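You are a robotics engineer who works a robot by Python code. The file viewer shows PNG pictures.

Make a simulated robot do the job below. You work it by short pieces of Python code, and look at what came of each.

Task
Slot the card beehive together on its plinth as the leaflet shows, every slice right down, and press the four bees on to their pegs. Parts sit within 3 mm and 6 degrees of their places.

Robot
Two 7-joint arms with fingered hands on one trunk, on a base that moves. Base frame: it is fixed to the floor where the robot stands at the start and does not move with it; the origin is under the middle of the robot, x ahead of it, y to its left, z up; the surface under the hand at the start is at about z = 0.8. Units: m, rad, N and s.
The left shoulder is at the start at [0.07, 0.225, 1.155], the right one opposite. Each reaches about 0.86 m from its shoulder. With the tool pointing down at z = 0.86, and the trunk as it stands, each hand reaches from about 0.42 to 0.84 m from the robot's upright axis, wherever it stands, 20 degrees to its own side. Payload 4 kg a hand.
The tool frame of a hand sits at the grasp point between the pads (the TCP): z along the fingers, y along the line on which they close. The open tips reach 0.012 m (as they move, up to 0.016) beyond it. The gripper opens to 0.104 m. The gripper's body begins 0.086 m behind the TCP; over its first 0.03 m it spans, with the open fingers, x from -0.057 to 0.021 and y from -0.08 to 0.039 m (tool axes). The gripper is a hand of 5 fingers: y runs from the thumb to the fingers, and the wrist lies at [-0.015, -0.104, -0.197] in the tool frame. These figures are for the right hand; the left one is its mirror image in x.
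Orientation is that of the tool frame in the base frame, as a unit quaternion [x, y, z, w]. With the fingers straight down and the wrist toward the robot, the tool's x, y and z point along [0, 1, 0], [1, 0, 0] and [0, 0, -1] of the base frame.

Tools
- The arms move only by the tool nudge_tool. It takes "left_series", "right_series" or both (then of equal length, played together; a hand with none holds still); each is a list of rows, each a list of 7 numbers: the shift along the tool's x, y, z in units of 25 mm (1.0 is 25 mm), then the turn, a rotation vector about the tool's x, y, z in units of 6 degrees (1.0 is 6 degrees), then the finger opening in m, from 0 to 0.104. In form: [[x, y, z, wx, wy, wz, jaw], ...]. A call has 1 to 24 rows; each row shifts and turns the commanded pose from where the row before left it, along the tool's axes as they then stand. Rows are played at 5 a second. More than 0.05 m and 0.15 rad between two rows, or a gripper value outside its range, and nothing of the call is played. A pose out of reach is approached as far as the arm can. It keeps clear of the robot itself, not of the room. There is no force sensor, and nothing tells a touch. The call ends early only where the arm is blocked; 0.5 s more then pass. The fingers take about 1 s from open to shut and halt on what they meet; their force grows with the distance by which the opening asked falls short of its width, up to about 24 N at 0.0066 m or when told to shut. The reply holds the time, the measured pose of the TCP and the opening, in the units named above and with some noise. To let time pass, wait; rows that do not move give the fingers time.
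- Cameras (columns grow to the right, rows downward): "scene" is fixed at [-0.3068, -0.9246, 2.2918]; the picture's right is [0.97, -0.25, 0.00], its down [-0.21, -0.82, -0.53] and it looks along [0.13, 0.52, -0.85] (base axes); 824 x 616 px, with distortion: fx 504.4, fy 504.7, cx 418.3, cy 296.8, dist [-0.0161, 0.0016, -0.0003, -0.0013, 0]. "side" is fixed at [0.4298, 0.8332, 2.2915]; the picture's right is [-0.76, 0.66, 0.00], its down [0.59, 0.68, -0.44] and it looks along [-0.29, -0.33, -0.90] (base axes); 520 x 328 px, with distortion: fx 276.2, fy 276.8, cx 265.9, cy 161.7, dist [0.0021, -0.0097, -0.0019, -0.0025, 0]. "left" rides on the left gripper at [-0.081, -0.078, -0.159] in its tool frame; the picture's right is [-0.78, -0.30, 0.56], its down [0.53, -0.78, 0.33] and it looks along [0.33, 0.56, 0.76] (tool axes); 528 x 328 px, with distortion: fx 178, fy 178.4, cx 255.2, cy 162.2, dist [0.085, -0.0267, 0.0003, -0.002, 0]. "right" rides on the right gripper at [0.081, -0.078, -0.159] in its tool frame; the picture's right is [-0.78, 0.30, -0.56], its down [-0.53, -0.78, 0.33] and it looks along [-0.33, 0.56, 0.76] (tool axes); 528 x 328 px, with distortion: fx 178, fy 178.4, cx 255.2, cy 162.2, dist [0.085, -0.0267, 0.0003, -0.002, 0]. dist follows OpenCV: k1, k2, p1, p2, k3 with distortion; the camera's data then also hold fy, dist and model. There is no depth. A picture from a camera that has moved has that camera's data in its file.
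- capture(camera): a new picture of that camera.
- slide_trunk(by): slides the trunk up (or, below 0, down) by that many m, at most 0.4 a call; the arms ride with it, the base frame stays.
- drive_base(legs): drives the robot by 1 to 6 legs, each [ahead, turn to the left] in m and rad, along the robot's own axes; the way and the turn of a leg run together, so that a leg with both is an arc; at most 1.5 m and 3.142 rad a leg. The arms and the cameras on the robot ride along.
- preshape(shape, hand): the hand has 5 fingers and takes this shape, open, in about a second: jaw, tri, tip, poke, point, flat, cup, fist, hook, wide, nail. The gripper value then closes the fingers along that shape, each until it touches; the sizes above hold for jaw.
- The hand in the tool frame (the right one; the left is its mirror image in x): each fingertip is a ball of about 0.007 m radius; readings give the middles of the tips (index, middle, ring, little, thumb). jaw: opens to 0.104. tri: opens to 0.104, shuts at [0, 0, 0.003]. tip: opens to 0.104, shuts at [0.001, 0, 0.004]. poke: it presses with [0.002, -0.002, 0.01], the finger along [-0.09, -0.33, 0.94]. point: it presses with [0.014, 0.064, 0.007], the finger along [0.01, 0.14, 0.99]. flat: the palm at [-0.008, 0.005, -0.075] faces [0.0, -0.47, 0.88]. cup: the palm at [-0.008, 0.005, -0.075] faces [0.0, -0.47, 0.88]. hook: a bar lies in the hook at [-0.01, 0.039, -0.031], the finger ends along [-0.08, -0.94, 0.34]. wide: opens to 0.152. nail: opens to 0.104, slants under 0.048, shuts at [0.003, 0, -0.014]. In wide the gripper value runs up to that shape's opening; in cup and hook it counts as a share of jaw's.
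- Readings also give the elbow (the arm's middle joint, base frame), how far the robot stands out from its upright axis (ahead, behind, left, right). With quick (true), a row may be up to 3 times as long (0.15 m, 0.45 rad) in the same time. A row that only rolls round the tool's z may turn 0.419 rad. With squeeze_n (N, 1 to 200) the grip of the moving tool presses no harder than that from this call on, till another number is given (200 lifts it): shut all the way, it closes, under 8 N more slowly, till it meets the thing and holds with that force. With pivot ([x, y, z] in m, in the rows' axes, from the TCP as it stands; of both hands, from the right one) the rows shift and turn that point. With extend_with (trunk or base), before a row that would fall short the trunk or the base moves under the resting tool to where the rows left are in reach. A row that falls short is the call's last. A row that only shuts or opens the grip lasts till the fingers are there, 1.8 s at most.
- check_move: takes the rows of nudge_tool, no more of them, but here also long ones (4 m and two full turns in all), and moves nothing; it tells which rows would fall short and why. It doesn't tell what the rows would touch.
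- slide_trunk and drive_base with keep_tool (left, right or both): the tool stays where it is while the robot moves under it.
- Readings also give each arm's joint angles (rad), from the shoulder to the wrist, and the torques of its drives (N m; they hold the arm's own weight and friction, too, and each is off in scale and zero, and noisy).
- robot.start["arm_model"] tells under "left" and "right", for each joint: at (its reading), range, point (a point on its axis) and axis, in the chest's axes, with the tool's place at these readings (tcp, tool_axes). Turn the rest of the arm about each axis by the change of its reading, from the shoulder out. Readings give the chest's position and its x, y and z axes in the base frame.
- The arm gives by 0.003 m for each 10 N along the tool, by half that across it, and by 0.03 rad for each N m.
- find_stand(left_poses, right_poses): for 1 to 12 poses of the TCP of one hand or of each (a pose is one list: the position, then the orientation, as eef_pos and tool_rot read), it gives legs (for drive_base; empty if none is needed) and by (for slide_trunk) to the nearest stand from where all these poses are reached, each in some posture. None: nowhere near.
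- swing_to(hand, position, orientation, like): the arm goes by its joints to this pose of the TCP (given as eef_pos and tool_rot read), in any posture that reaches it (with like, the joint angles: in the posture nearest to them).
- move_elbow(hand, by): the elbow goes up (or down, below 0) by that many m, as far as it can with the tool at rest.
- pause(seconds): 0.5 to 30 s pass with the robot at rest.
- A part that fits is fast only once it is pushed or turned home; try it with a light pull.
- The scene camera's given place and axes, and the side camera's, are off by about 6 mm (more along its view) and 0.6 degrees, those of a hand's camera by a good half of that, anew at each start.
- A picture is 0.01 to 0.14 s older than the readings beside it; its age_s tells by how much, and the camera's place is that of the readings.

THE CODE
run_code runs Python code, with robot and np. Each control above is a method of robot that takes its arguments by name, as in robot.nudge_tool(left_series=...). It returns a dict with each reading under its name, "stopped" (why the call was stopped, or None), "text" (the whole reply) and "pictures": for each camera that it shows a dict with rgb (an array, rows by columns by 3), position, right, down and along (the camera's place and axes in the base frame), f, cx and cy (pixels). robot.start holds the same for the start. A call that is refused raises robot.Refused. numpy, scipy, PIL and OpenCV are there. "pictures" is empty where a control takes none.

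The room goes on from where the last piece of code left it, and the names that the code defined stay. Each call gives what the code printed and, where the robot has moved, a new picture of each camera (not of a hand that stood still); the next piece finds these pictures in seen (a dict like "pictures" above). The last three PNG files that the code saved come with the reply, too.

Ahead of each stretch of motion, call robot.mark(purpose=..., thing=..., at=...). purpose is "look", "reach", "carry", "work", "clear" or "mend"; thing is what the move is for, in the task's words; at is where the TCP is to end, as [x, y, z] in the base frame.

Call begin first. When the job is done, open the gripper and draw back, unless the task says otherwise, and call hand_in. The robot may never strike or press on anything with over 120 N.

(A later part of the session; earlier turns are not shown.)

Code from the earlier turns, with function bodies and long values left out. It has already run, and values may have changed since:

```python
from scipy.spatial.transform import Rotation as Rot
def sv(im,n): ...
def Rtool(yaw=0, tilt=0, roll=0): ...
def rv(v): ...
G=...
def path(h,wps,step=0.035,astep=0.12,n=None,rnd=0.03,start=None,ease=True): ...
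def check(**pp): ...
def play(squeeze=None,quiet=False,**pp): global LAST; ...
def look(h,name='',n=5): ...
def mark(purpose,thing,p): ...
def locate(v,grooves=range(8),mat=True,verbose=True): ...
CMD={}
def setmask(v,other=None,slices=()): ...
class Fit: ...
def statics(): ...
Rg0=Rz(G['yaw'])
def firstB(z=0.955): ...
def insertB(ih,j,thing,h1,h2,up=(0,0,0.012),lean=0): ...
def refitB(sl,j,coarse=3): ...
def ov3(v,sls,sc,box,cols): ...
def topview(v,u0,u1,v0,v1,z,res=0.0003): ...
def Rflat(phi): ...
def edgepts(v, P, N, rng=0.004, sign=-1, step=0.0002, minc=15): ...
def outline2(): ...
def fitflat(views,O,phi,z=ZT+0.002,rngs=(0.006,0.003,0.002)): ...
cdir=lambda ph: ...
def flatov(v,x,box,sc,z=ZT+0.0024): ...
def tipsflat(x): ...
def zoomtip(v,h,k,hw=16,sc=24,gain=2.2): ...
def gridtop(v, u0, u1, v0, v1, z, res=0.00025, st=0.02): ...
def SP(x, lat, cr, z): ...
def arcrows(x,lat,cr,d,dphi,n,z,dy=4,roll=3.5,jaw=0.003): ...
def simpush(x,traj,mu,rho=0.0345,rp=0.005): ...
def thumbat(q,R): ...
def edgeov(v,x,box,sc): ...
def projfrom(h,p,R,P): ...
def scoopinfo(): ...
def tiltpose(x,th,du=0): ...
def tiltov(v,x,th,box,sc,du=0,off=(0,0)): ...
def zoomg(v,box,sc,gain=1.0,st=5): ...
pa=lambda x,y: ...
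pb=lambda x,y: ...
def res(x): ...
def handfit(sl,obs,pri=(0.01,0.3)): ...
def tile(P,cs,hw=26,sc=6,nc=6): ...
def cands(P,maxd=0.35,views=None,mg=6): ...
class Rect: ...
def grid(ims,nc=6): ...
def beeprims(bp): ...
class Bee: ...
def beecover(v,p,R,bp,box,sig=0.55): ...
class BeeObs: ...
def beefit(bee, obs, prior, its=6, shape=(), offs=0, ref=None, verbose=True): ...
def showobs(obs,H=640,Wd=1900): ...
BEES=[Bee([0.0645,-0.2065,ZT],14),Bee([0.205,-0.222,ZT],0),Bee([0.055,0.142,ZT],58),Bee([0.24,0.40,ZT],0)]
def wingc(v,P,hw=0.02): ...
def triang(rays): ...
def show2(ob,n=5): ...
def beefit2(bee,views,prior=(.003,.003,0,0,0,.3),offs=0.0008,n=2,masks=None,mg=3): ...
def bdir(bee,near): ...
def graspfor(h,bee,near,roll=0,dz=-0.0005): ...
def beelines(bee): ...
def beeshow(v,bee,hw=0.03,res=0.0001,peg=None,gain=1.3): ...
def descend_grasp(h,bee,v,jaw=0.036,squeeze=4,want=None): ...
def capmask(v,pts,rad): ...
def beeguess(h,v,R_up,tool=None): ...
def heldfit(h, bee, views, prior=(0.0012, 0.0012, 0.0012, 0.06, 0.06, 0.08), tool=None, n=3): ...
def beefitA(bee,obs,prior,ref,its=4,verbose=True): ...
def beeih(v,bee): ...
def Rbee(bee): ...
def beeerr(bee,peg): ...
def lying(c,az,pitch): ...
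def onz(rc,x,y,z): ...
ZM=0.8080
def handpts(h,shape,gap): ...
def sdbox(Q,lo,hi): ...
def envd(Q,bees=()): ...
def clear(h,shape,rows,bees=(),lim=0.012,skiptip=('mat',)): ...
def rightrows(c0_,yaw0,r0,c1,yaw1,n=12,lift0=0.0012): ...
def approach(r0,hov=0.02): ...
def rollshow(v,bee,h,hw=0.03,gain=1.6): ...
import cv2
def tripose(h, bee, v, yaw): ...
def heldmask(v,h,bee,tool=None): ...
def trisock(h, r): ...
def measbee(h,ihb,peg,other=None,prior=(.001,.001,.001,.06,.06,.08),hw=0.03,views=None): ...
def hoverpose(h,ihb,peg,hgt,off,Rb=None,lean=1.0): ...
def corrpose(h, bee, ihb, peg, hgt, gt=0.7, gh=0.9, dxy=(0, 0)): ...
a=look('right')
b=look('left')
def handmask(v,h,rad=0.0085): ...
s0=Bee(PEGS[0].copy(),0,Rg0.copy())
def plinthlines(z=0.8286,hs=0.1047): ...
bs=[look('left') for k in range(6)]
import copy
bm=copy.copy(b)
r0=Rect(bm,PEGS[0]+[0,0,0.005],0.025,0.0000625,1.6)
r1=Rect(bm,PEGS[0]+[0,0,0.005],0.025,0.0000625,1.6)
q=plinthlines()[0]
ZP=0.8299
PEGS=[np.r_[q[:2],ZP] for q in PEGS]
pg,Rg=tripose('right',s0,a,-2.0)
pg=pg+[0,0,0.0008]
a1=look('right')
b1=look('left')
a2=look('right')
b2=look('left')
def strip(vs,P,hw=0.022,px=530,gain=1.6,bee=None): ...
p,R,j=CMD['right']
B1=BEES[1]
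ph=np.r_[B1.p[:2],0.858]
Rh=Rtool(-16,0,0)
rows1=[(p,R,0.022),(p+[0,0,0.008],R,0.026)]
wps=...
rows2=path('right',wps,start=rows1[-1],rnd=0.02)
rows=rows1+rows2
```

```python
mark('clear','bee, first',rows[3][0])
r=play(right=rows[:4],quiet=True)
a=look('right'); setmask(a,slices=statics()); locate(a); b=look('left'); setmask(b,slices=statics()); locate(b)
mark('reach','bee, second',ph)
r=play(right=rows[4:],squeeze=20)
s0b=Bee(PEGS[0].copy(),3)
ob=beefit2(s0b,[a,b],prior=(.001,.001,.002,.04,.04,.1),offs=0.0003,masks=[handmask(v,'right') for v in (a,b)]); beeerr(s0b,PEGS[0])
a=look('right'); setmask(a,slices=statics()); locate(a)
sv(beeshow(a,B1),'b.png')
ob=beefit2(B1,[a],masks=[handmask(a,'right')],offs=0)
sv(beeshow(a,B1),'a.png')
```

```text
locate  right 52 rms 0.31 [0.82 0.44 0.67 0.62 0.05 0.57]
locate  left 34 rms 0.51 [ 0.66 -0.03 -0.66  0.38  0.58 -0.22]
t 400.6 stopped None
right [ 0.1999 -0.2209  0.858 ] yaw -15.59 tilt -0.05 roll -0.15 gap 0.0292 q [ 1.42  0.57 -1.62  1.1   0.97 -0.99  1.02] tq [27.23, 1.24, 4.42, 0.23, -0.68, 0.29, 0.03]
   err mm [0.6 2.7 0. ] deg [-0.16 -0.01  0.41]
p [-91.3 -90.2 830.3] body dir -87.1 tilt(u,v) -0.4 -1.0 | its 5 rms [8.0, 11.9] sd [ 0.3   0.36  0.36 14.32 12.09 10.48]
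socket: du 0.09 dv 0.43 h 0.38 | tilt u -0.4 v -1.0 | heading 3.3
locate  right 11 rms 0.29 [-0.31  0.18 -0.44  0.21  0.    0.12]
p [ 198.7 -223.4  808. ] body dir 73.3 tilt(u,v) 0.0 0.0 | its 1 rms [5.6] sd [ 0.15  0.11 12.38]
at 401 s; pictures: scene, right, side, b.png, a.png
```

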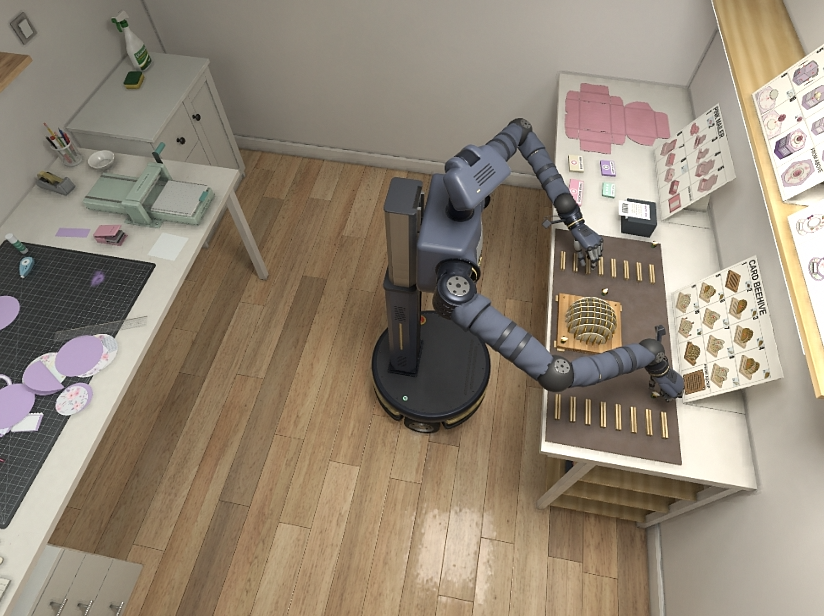

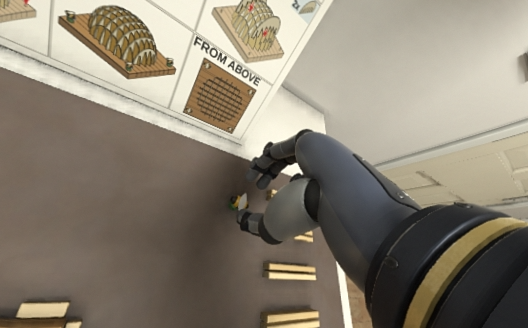

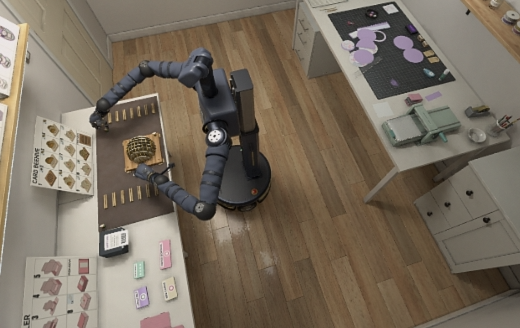

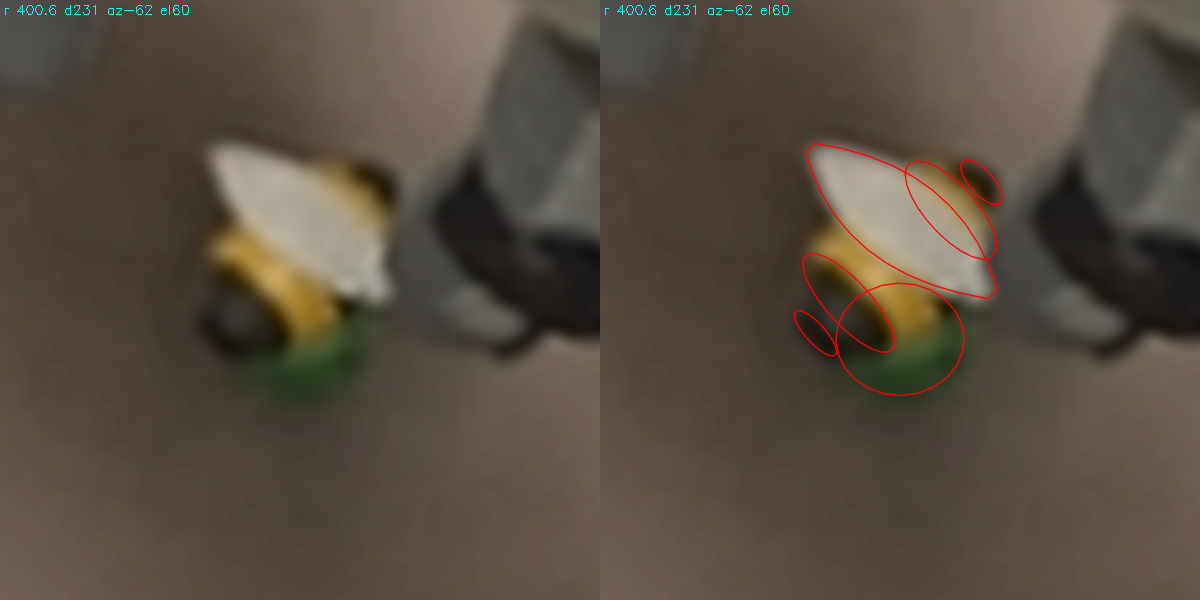

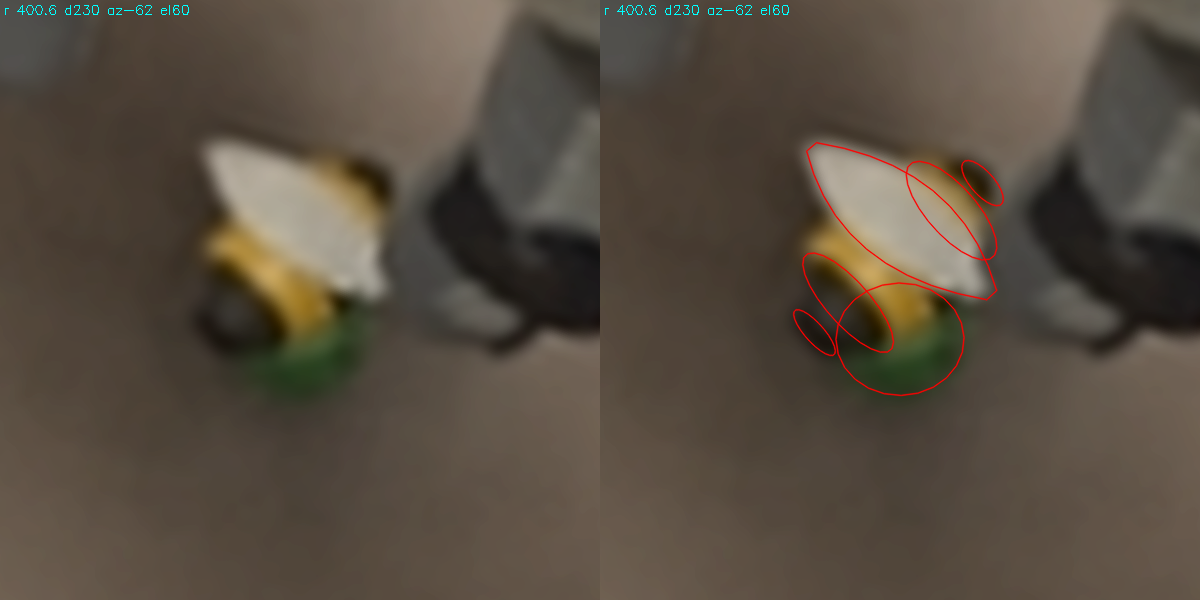

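```python
as_=[look('right') for k in range(8)]
im=np.mean([v.rgb for v in as_],0).round().astype(np.uint8)
src=np.float32([[204,58],[256,87],[233,134],[184,110]]); dst=np.float32([[60,60],[740,60],[740,740],[60,740]])
Hm=cv2.getPerspectiveTransform(src,dst); w=cv2.warpPerspective(im,Hm,(800,800),flags=cv2.INTER_LANCZOS4)
c=cv2.resize(im[0:100,40:340],None,fx=5.33,fy=5.33,interpolation=cv2.INTER_LANCZOS4)
sv(w,'a.png'); sv(c,'b.png')
```

```text
at 401 s; pictures: a.png, b.png
```

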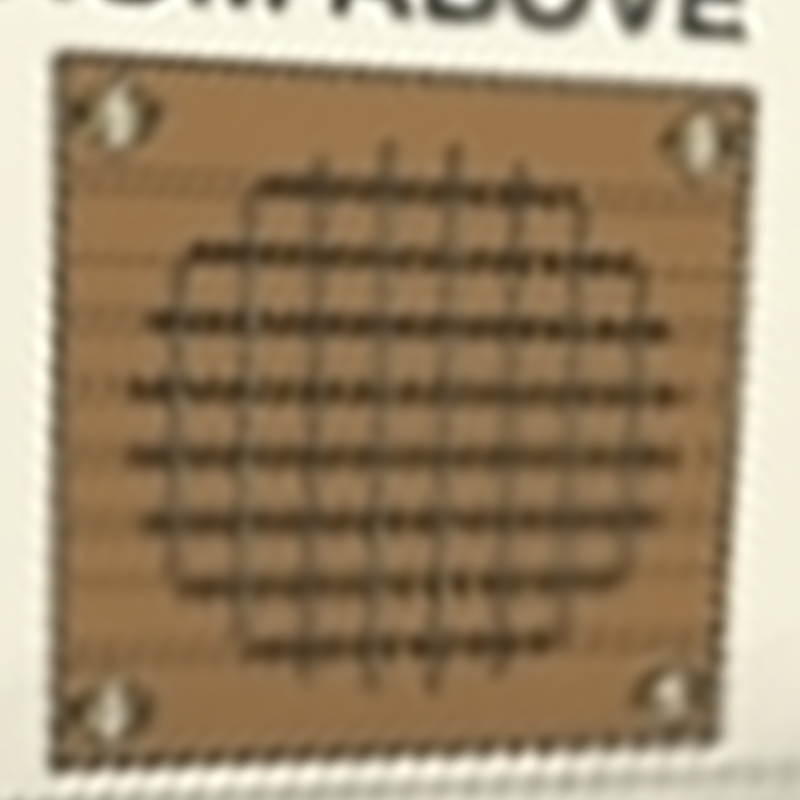

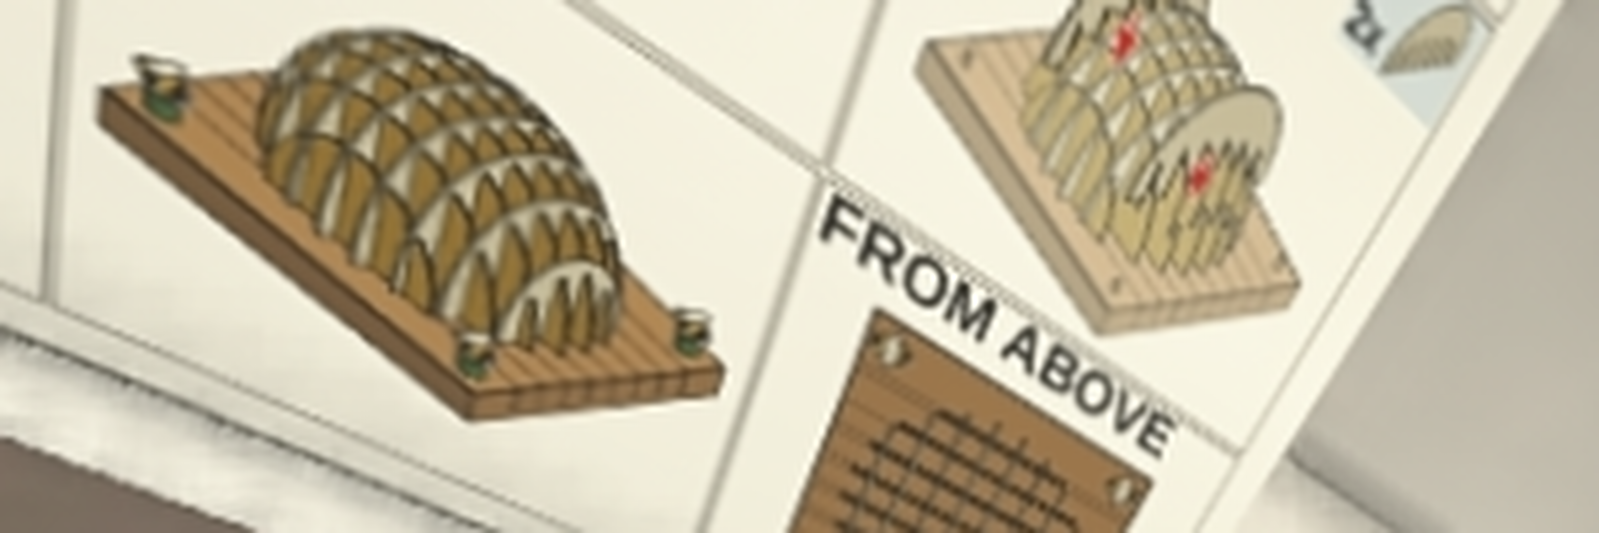

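```python
HG=0.0097
def tri_down(h,bee,v,yaw,thing,other=None):
    pg,Rg=tripose(h,bee,v,yaw); p,R,j=CMD[h]
    rows=[(p+(pg-p)*f_,Rg,j_) for f_,j_ in ((0.3,max(0.03,j*0.6)),(0.62,0.028),(0.87,0.026),(1,0.024))]
    mark('reach',thing,pg); r=play(**{h:rows},squeeze=20)
    a=look(h); setmask(a,slices=statics()); locate(a); pr,Rr=a.tool()
    b2=Bee(bee.p.copy(),0,bee.R.copy()); beefit2(b2,[a],prior=(.0012,.0012,0,0,0,.03),masks=[heldmask(a,h,b2)],offs=0)
    T=np.array(a.r[h+'_fingertips'])[[0,1,4]]; print('tips in bee axes',((pr+T@Rr.T-b2.p)@b2.R*1e3).round(1).tolist())
    sv(rollshow(a,b2,h),'b.png')
    return b2,a
def tri_close(h,bee,v,yaw,thing,peg,other=None):
    pg,Rg=tripose(h,bee,v,yaw); print('shift',((pg-CMD[h][0])*1e3).round(1))
    mark('reach',thing,pg); r=play(**{h:[(pg,Rg,0.018),(pg,Rg,0.0)]},squeeze=1.5)
    a=look(h); setmask(a,slices=statics()); locate(a)
    return measbee(h,beeih(a,bee),peg,views=[a],prior=(.0012,.0012,.0004,.05,.05,.08))
B1b,a=tri_down('right',B1,a,-16.7,'bee, second')
hb,ihb=tri_close('right',B1b,a,-16.7,'bee, second',PEGS[1])
```

```text
t 401.8 stopped None
right [ 0.198  -0.2225  0.8214] yaw -16.71 tilt -0.16 roll -0.20 gap 0.024 q [ 1.36  0.55 -1.63  1.06  0.92 -0.95  1.07] tq [28.39, 1.42, 4.15, 0.39, -0.61, 0.43, 0.06]
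   err mm [ 0.9  3.2 -0.8] deg [-0.24 -0.1  -0.01]
locate  right 9 rms 0.53 [ 0.1   0.19 -0.25  0.38 -0.27 -0.11]
p [ 199.6 -224.4  808. ] body dir 74.8 tilt(u,v) 0.0 0.0 | its 2 rms [6.4] sd [ 0.14  0.11 13.17]
tips in bee axes [[15.2, 9.3, 9.1], [16.3, -7.5, 9.6], [-19.9, 1.1, 12.1]]
shift [ 1.4 -1.1  0.1]
t 403.2 stopped None
right [ 0.1997 -0.2239  0.8219] yaw -16.71 tilt -0.16 roll -0.20 gap 0.0075 q [ 1.36  0.55 -1.63  1.05  0.92 -0.94  1.06] tq [27.6, 1.26, 3.76, 0.47, -0.56, 0.3, 0.01]
   err mm [ 1.2  2.9 -0.4] deg [-0.24 -0.1  -0.01]
locate  right 10 rms 0.68 [-0.13  0.3  -0.61  0.48 -0.29 -0.01]
tips centre [-1.1 -1.6  3.7] radius 13.4
pred socket: du 115.96 dv -131.55 h -21.90 | tilt u 0.0 v -0.0 | heading -14.7
p [ 198.2 -224.7  807.9] body dir 72.7 tilt(u,v) -0.9 0.6 rms [7.1] sd [0.33 0.41 0.38 2.   2.33 1.74]
socket: du 114.62 dv -131.81 h -21.96 | tilt u -0.9 v 0.6 | heading -16.9
socket at the tips level in tool [-0.6 -0.6  3.9] tips [[8.7, 7.5, 3.2], [-8.7, 9.4, 5.1], [-0.4, -15.0, 2.8]]
at 403 s; pictures: scene, right, side, b.png, a.png
```

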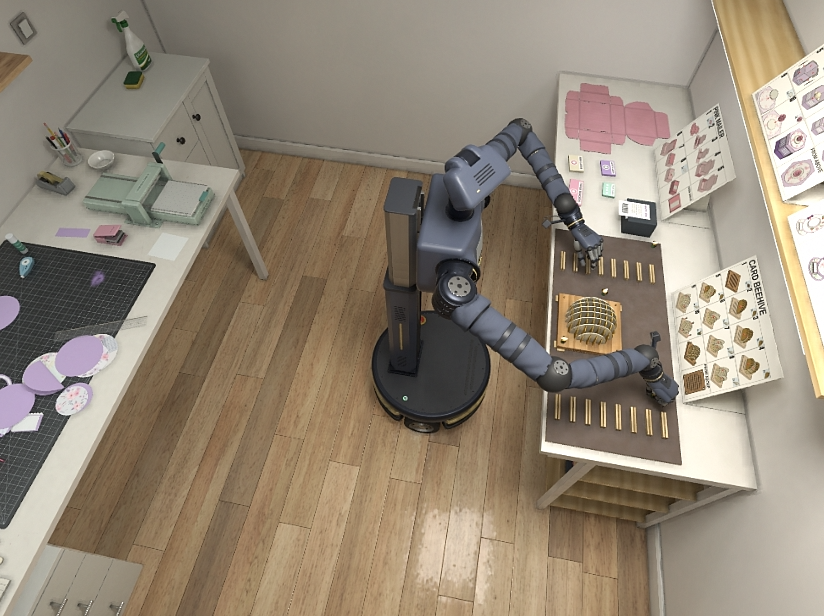

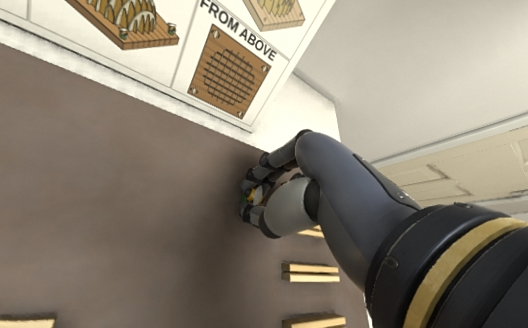

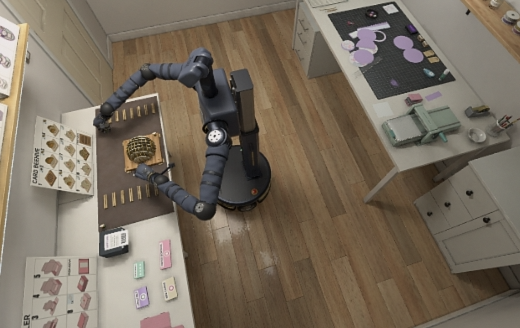

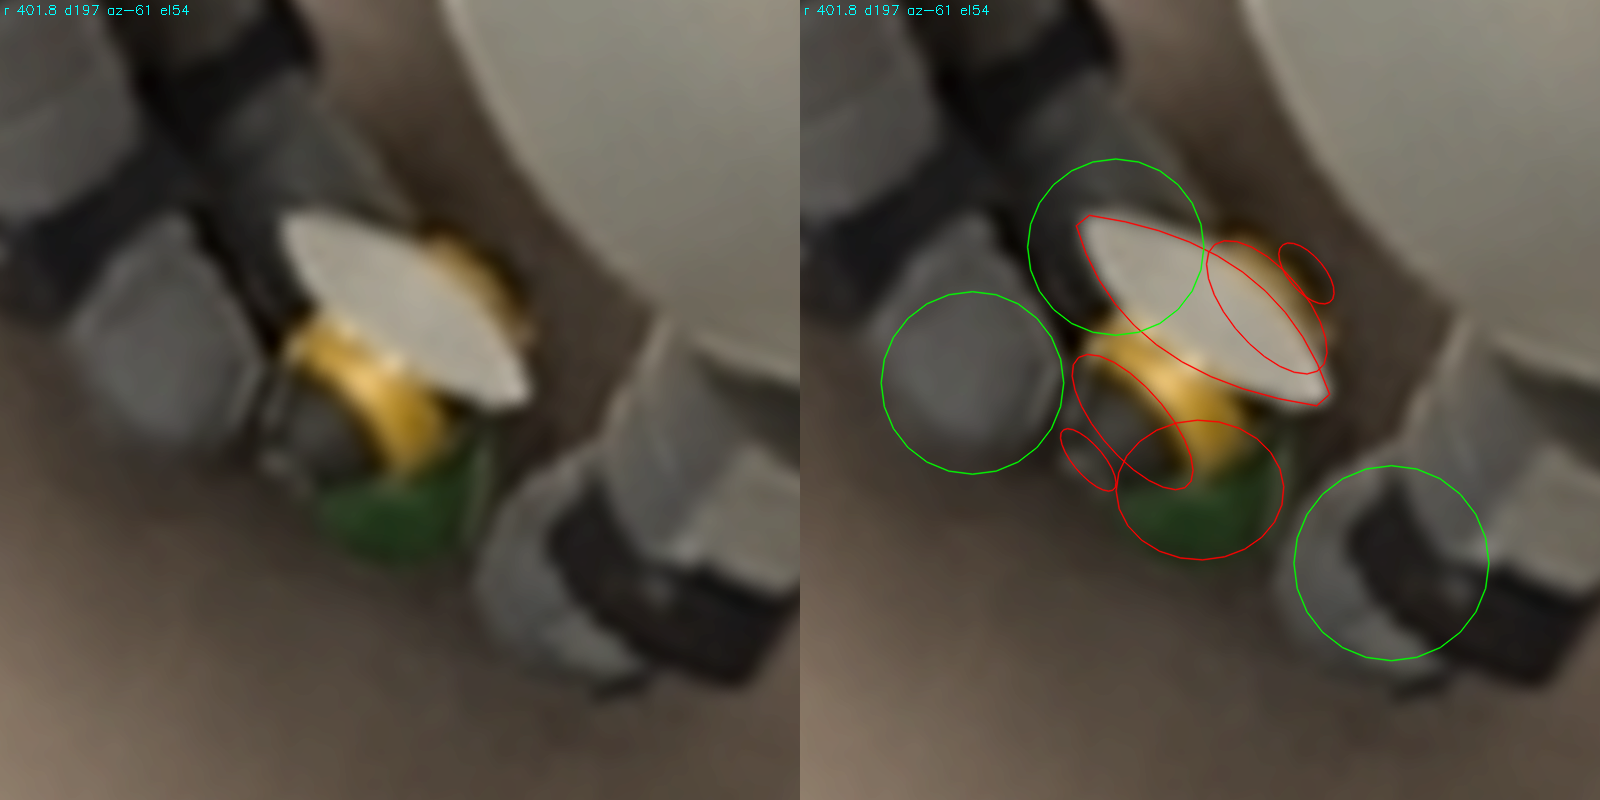

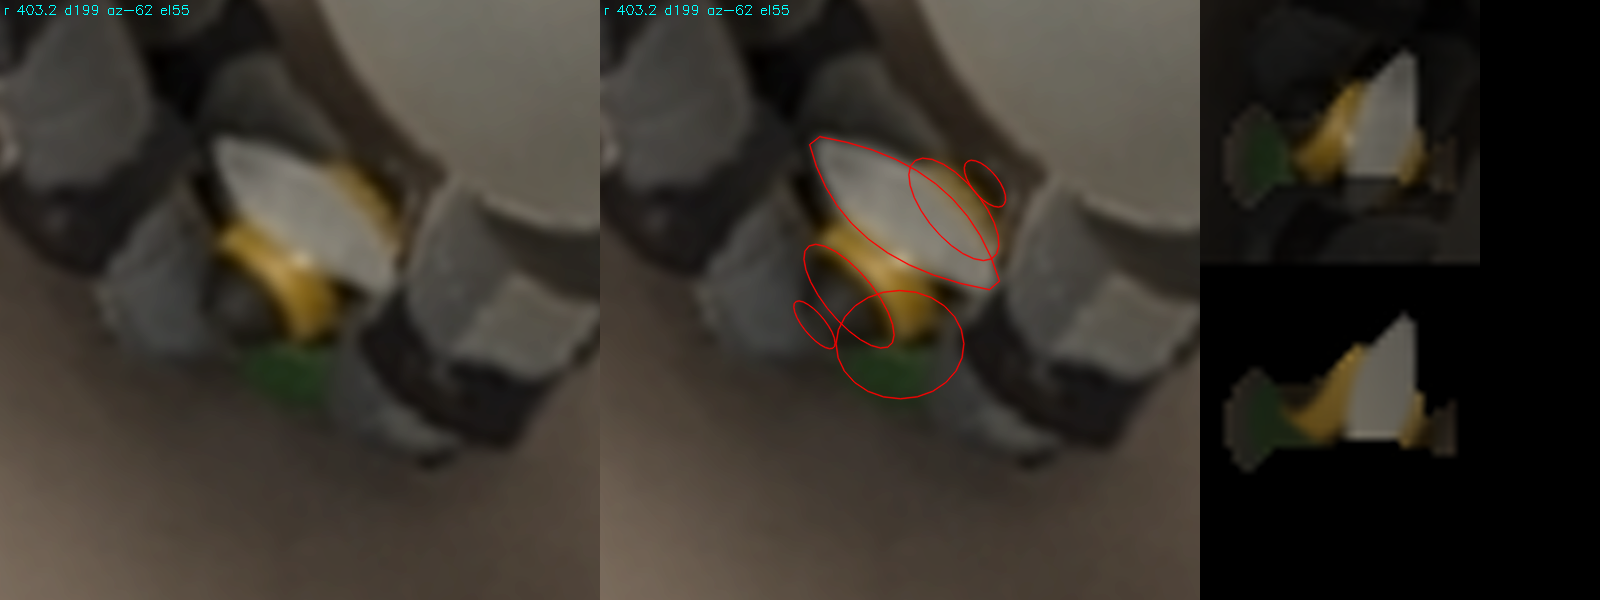

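```python
p,R,j=CMD['right']; off=p-hb.views[0].tool()[0]; print(off)
off=np.array([-0.0005,-0.002,0.001])
ph,Rh=hoverpose('right',ihb,PEGS[1],0.0125,off); print(ph,Rot.from_matrix(Rtool(0,0,0).T@Rh).as_rotvec(degrees=True))
pw=ph+[0.011,-0.012,0.002]
wps=[(p+[-0.003,0.003,0.022],R,0.0),(np.r_[(p+(ph-p)*0.4)[:2],ph[2]+0.004],Rtool(-9,0,0),0.0),(pw,Rh,0.0)]
rows=path('right',wps,step=0.024,rnd=0.015)
print(len(rows),check(right=rows)['text'][:30]); clear('right','tri',rows+[(ph-[0,0,0.0125],Rh,0.026)])
mark('carry','bee, second',ph)
r=play(right=rows,squeeze=1.5)
hb,ihb=measbee('right',ihb,PEGS[1])
```

```text
[-0.0003 -0.0027  0.0008]
[ 0.0848 -0.0934  0.857 ] [ 0.8886  0.1116 -0.2683]
every row is in reach
right fingertips at the last pose, as now bent (base frame): [[0.529, -0.38, 0.854], [0.522, -0.397, 0.854], [0.502, -0.405, 0.913], [0.496, -0.415, 0.92], [0.504, -0.379, 0.855]]
10 every row is in reach
right fi
clearance mm: {('plinth', 'tip'): (4.7, 10)}
t 405.7 stopped None
right [ 0.096  -0.1046  0.8568] yaw 0.17 tilt 1.08 roll -0.39 gap 0.0069 q [ 1.41  0.63 -1.65  1.6   0.85 -1.11  1.18] tq [25.79, 0.56, 5.16, 0.26, -0.64, 0.37, -0.07]
   err mm [ 0.2  0.8 -2.2] deg [-0.51  0.19 -0.09]
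locate  right 28 rms 0.36 [ 0.6  -0.   -0.4  -0.37  1.04 -0.24]
tips centre [ 0.8 -0.7  3.4] radius 13.3
pred socket: du 10.86 dv -12.19 h 13.76 | tilt u 0.3 v 0.5 | heading -0.1
p [  95.6 -102.7  843.9] body dir 82.5 tilt(u,v) 1.4 -3.0 rms [7.8] sd [0.47 0.45 0.77 1.63 2.21 1.73]
socket: du 11.02 dv -10.70 h 13.95 | tilt u 1.4 v -3.0 | heading -7.0
socket at the tips level in tool [ 0.3 -0.3  3.7] tips [[8.6, 10.1, 3.6], [-9.6, 7.7, 3.8], [-0.6, -13.9, 2.9]]
at 406 s; pictures: scene, right, side, a.png
```

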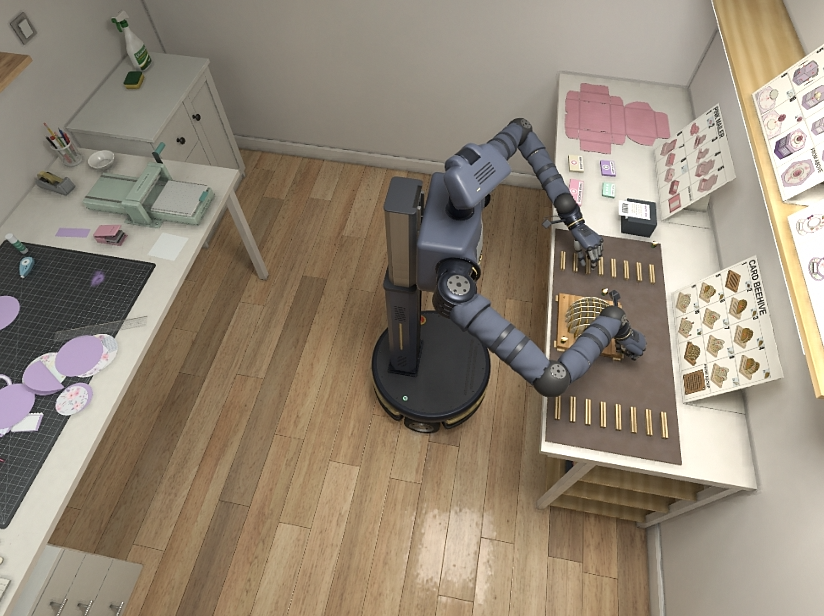

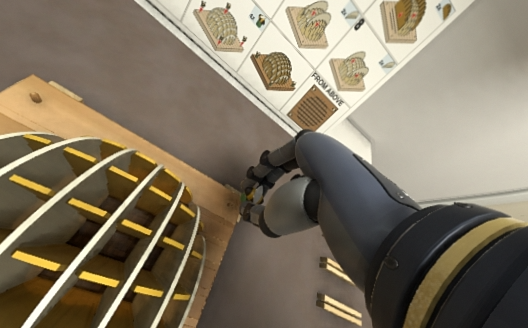

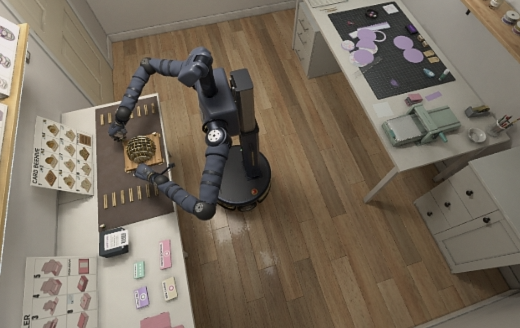

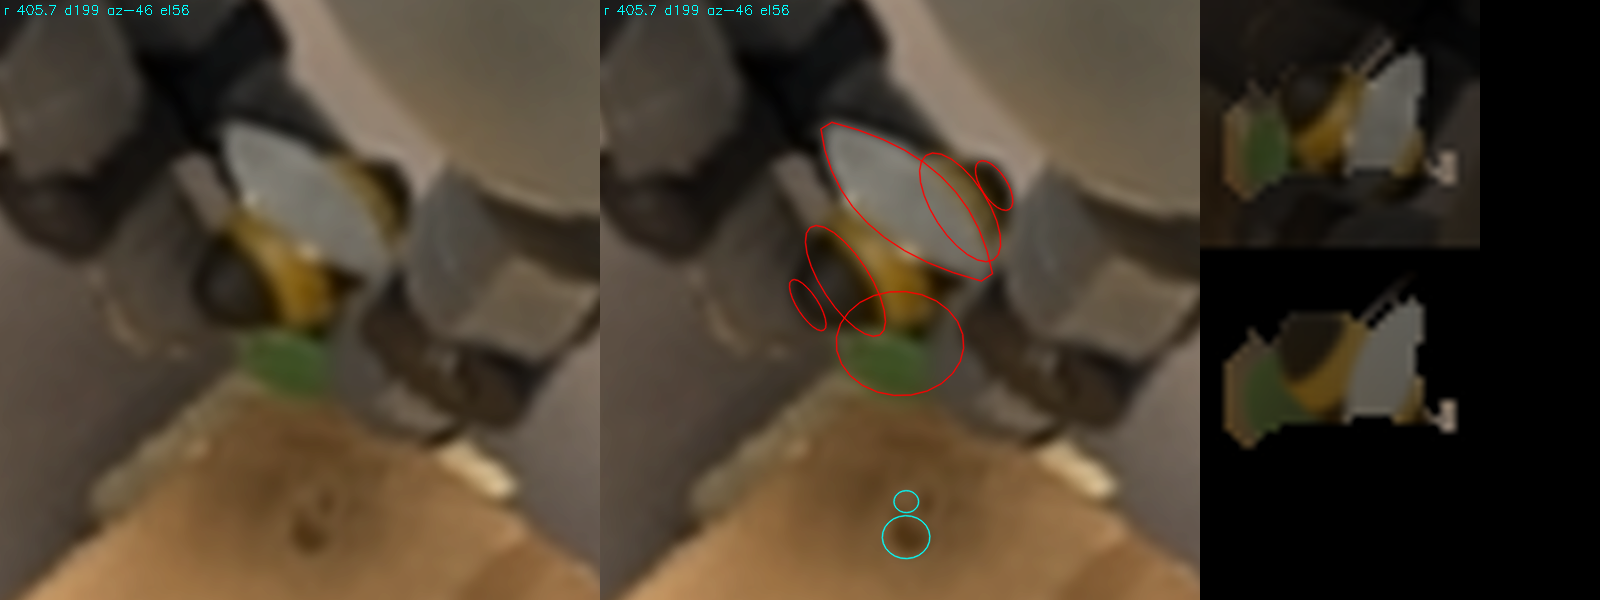

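```python
p,R,j=CMD['right']
p1,R1=corrpose('right',hb,ihb,PEGS[1],0.0105,gt=0.8,gh=1.05,dxy=(-0.0002,-0.0002))
Q=Rot.from_matrix(R1@R.T).as_rotvec()
rows=[(p+(p1-p)*[f_,f_,g_],rv(Q*f_)@R,0.0) for f_,g_ in ((0.45,0.1),(0.85,0.5),(1,1))]
mark('carry','bee, second',p1)
r=play(right=rows,squeeze=1.5)
hb,ihb=measbee('right',ihb,PEGS[1],prior=(.001,.001,.0006,.06,.06,.08))
```

```text
t 406.5 stopped None
right [ 0.0846 -0.0913  0.8543] yaw 7.49 tilt -0.03 roll -2.45 gap 0.0069 q [ 1.4   0.63 -1.66  1.66  0.82 -1.07  1.11] tq [24.69, 0.93, 4.88, 0.91, -0.63, 0.26, -0.03]
   err mm [ 0.2  2.9 -1.2] deg [-0.18  0.17 -0.08]
locate  right 22 rms 0.29 [ 0.2   0.58  0.11  0.19  0.79 -0.07]
tips centre [ 0.8 -0.7  3.4] radius 13.3
pred socket: du 0.26 dv 1.41 h 10.67 | tilt u 0.3 v -0.9 | heading 0.4
p [ 84.5 -90.6 840.6] body dir 89.0 tilt(u,v) 2.1 -0.9 rms [6.7] sd [0.45 0.37 0.53 1.64 2.06 2.02]
socket: du -0.18 dv 1.37 h 10.70 | tilt u 2.1 v -0.9 | heading -0.6
socket at the tips level in tool [ 0.3 -0.4  3.7] tips [[8.6, 10.1, 3.6], [-9.6, 7.7, 3.8], [-0.6, -13.9, 2.9]]
at 407 s; pictures: scene, right, side, a.png
```

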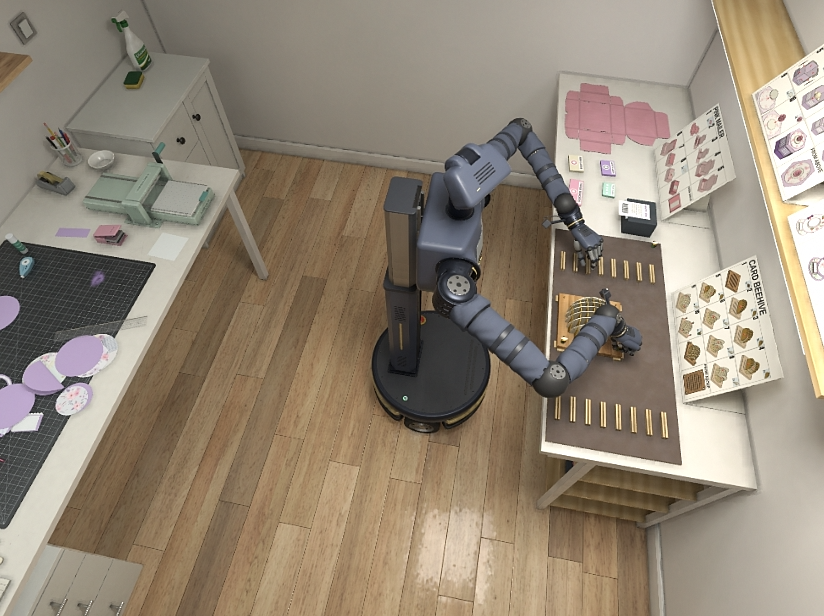

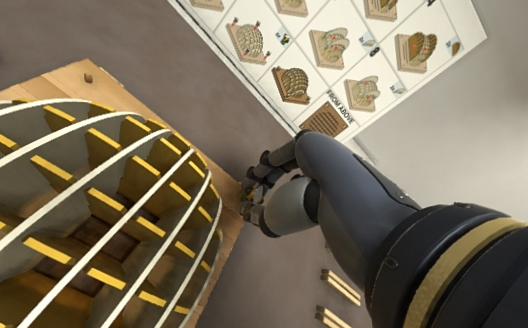

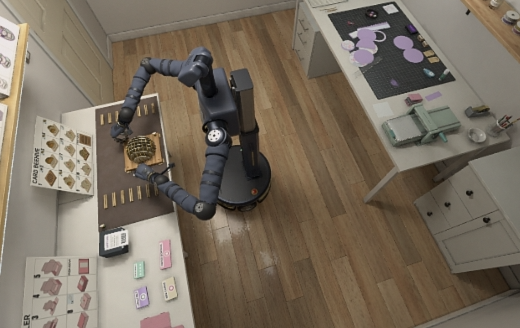

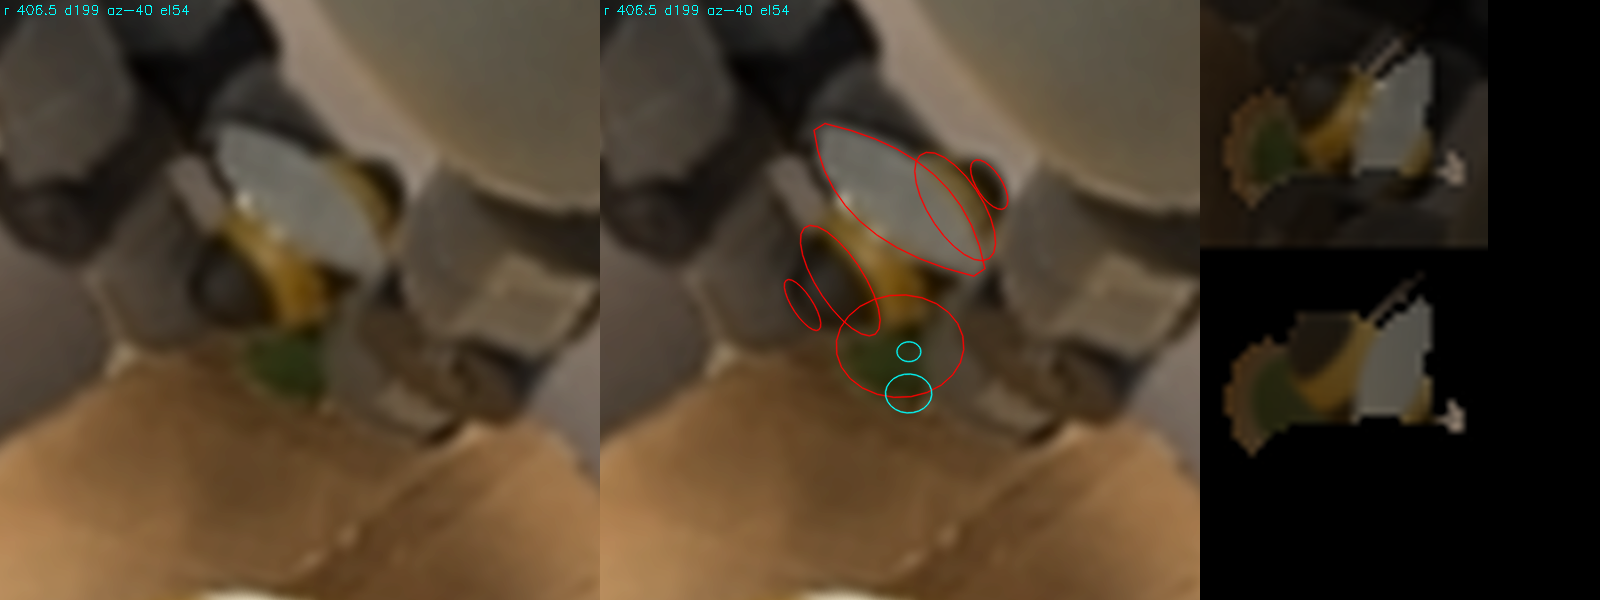

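```python
p,R,j=CMD['right']
p1,R1=corrpose('right',hb,ihb,PEGS[1],0.0095,gt=0.6,gh=0.7,dxy=(-0.0002,-0.0003))
rows=[(p1,R1,0.0),(p1+[0,0,-0.002],R1,0.0),(p1+[0,0,-0.0042],R1,0.0),(p1+[0,0,-0.006],R1,0.0)]
mark('carry','bee, second',rows[-1][0])
r=play(right=rows,squeeze=1.5)
hb,ihb=measbee('right',ihb,PEGS[1],prior=(.001,.001,.0012,.06,.06,.08))
```

```text
t 407.8 stopped None
right [ 0.0845 -0.0927  0.8474] yaw 7.84 tilt -1.12 roll -3.28 gap 0.0069 q [ 1.39  0.64 -1.67  1.66  0.77 -1.06  1.13] tq [22.92, 1.4, 5.32, 0.9, -0.9, 0.17, 0.07]
   err mm [ 0.4  3.  -1. ] deg [-0.3   0.26 -0.12]
locate  right 22 rms 0.46 [ 0.5   1.04 -0.23  0.29  0.73 -0.66]
tips centre [ 0.8 -0.7  3.4] radius 13.3
pred socket: du -0.35 dv 0.17 h 4.38 | tilt u 0.9 v -0.2 | heading -0.2
p [ 84.3 -92.  834.1] body dir 88.8 tilt(u,v) 1.1 0.1 rms [7.7] sd [0.58 0.5  0.82 1.81 2.13 2.18]
socket: du -0.38 dv 0.00 h 4.23 | tilt u 1.1 v 0.1 | heading -0.7
socket at the tips level in tool [ 0.2 -0.4  3.8] tips [[8.6, 10.1, 3.6], [-9.6, 7.7, 3.8], [-0.6, -13.9, 2.9]]
at 408 s; pictures: scene, right, side, a.png
```

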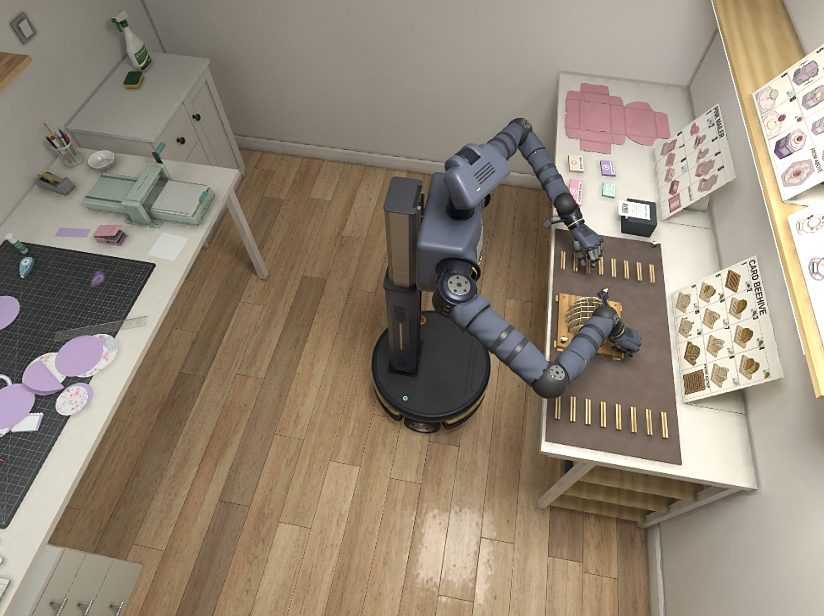

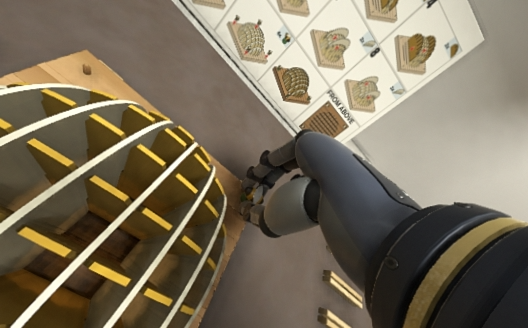

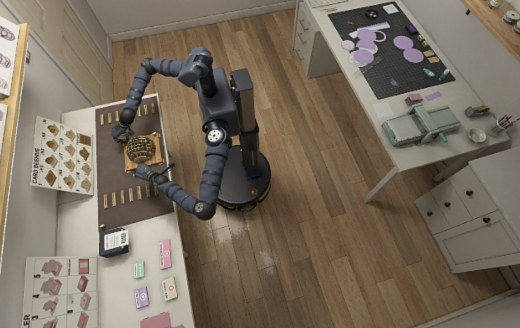

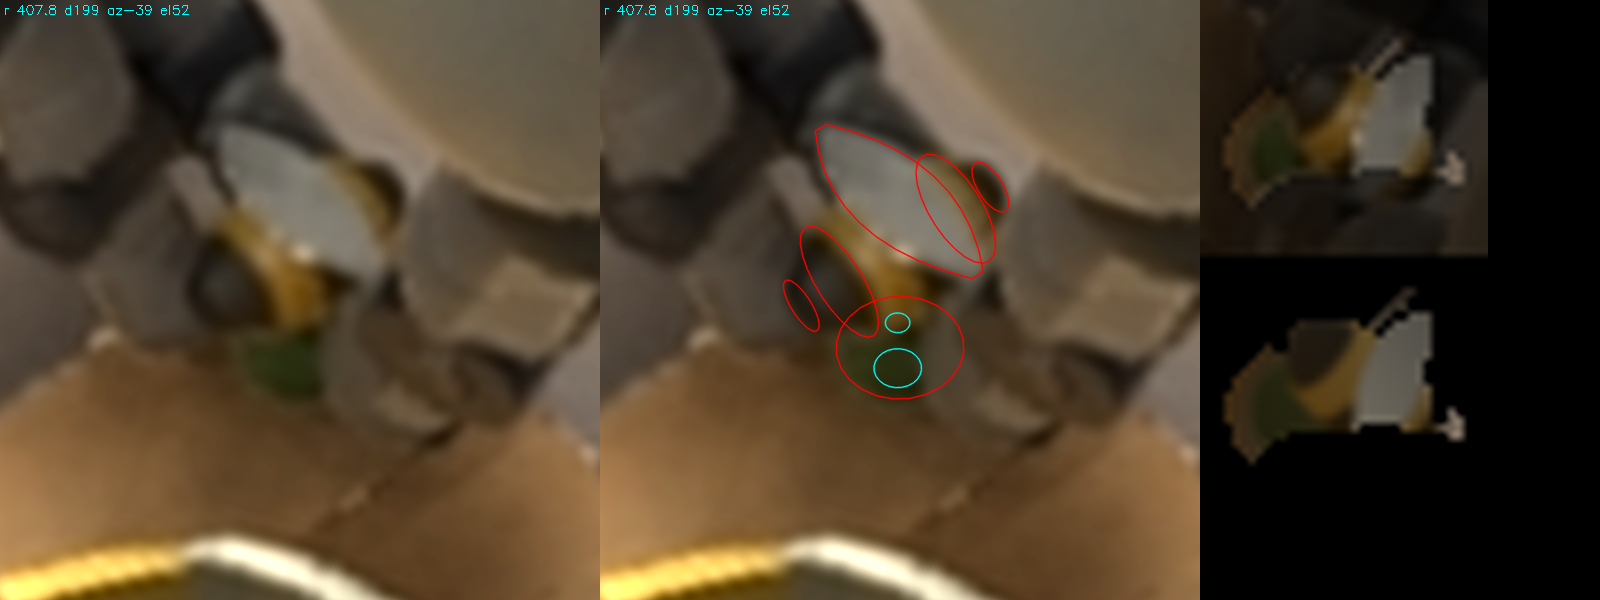

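```python
p,R,j=CMD['right']
p1,R1=corrpose('right',hb,ihb,PEGS[1],-0.001,gt=0.3,gh=0.3,dxy=(-0.0002,0))
rows=[(p+(p1-p)*f_,R1,0.0) for f_ in (0.35,0.7,1)]
mark('work','bee, second',p1+[0,0,-0.0045])
r=play(right=rows,squeeze=1.5)
hb,ihb=measbee('right',ihb,PEGS[1],prior=(.001,.001,.0012,.06,.06,.08))
hd=np.degrees(np.arctan(-(hb.R[:,1]@Rg0)[0]/(hb.R[:,1]@Rg0)[1]))
if abs(hd)<3 and hb.p[2]-ZP<0.003:
    r=play(right=[(p1+[0,0,-0.001],R1,0.0),(p1+[0,0,-0.003],R1,0.0),(p1+[0,0,-0.0045],R1,0.0)],squeeze=6)
    hb,ihb=measbee('right',ihb,PEGS[1],prior=(.001,.001,.0012,.06,.06,.08))
```

```text
t 408.8 stopped None
right [ 0.0844 -0.0932  0.8432] yaw 8.43 tilt -1.84 roll -3.27 gap 0.007 q [ 1.38  0.64 -1.67  1.66  0.75 -1.05  1.13] tq [22.04, 0.66, 4.55, 1.02, -0.61, 0.28, 0.07]
   err mm [0.2 2.5 0.1] deg [-0.21 -0.13  0.25]
locate  right 19 rms 0.41 [-0.21  0.68 -0.36  0.08  1.17 -0.07]
tips centre [ 0.8 -0.7  3.4] radius 13.3
pred socket: du -0.23 dv -0.42 h -0.88 | tilt u 0.5 v -0.0 | heading -0.2
p [ 84.6 -92.4 830. ] body dir 82.6 tilt(u,v) 1.8 -1.2 rms [6.3] sd [0.57 0.5  0.82 1.82 2.13 1.94]
socket: du -0.03 dv -0.45 h 0.09 | tilt u 1.8 v -1.2 | heading -7.0
socket at the tips level in tool [-0.1 -0.   2.9] tips [[8.6, 10.1, 3.6], [-9.6, 7.7, 3.8], [-0.6, -13.9, 2.9]]
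at 409 s; pictures: scene, right, side, a.png
```

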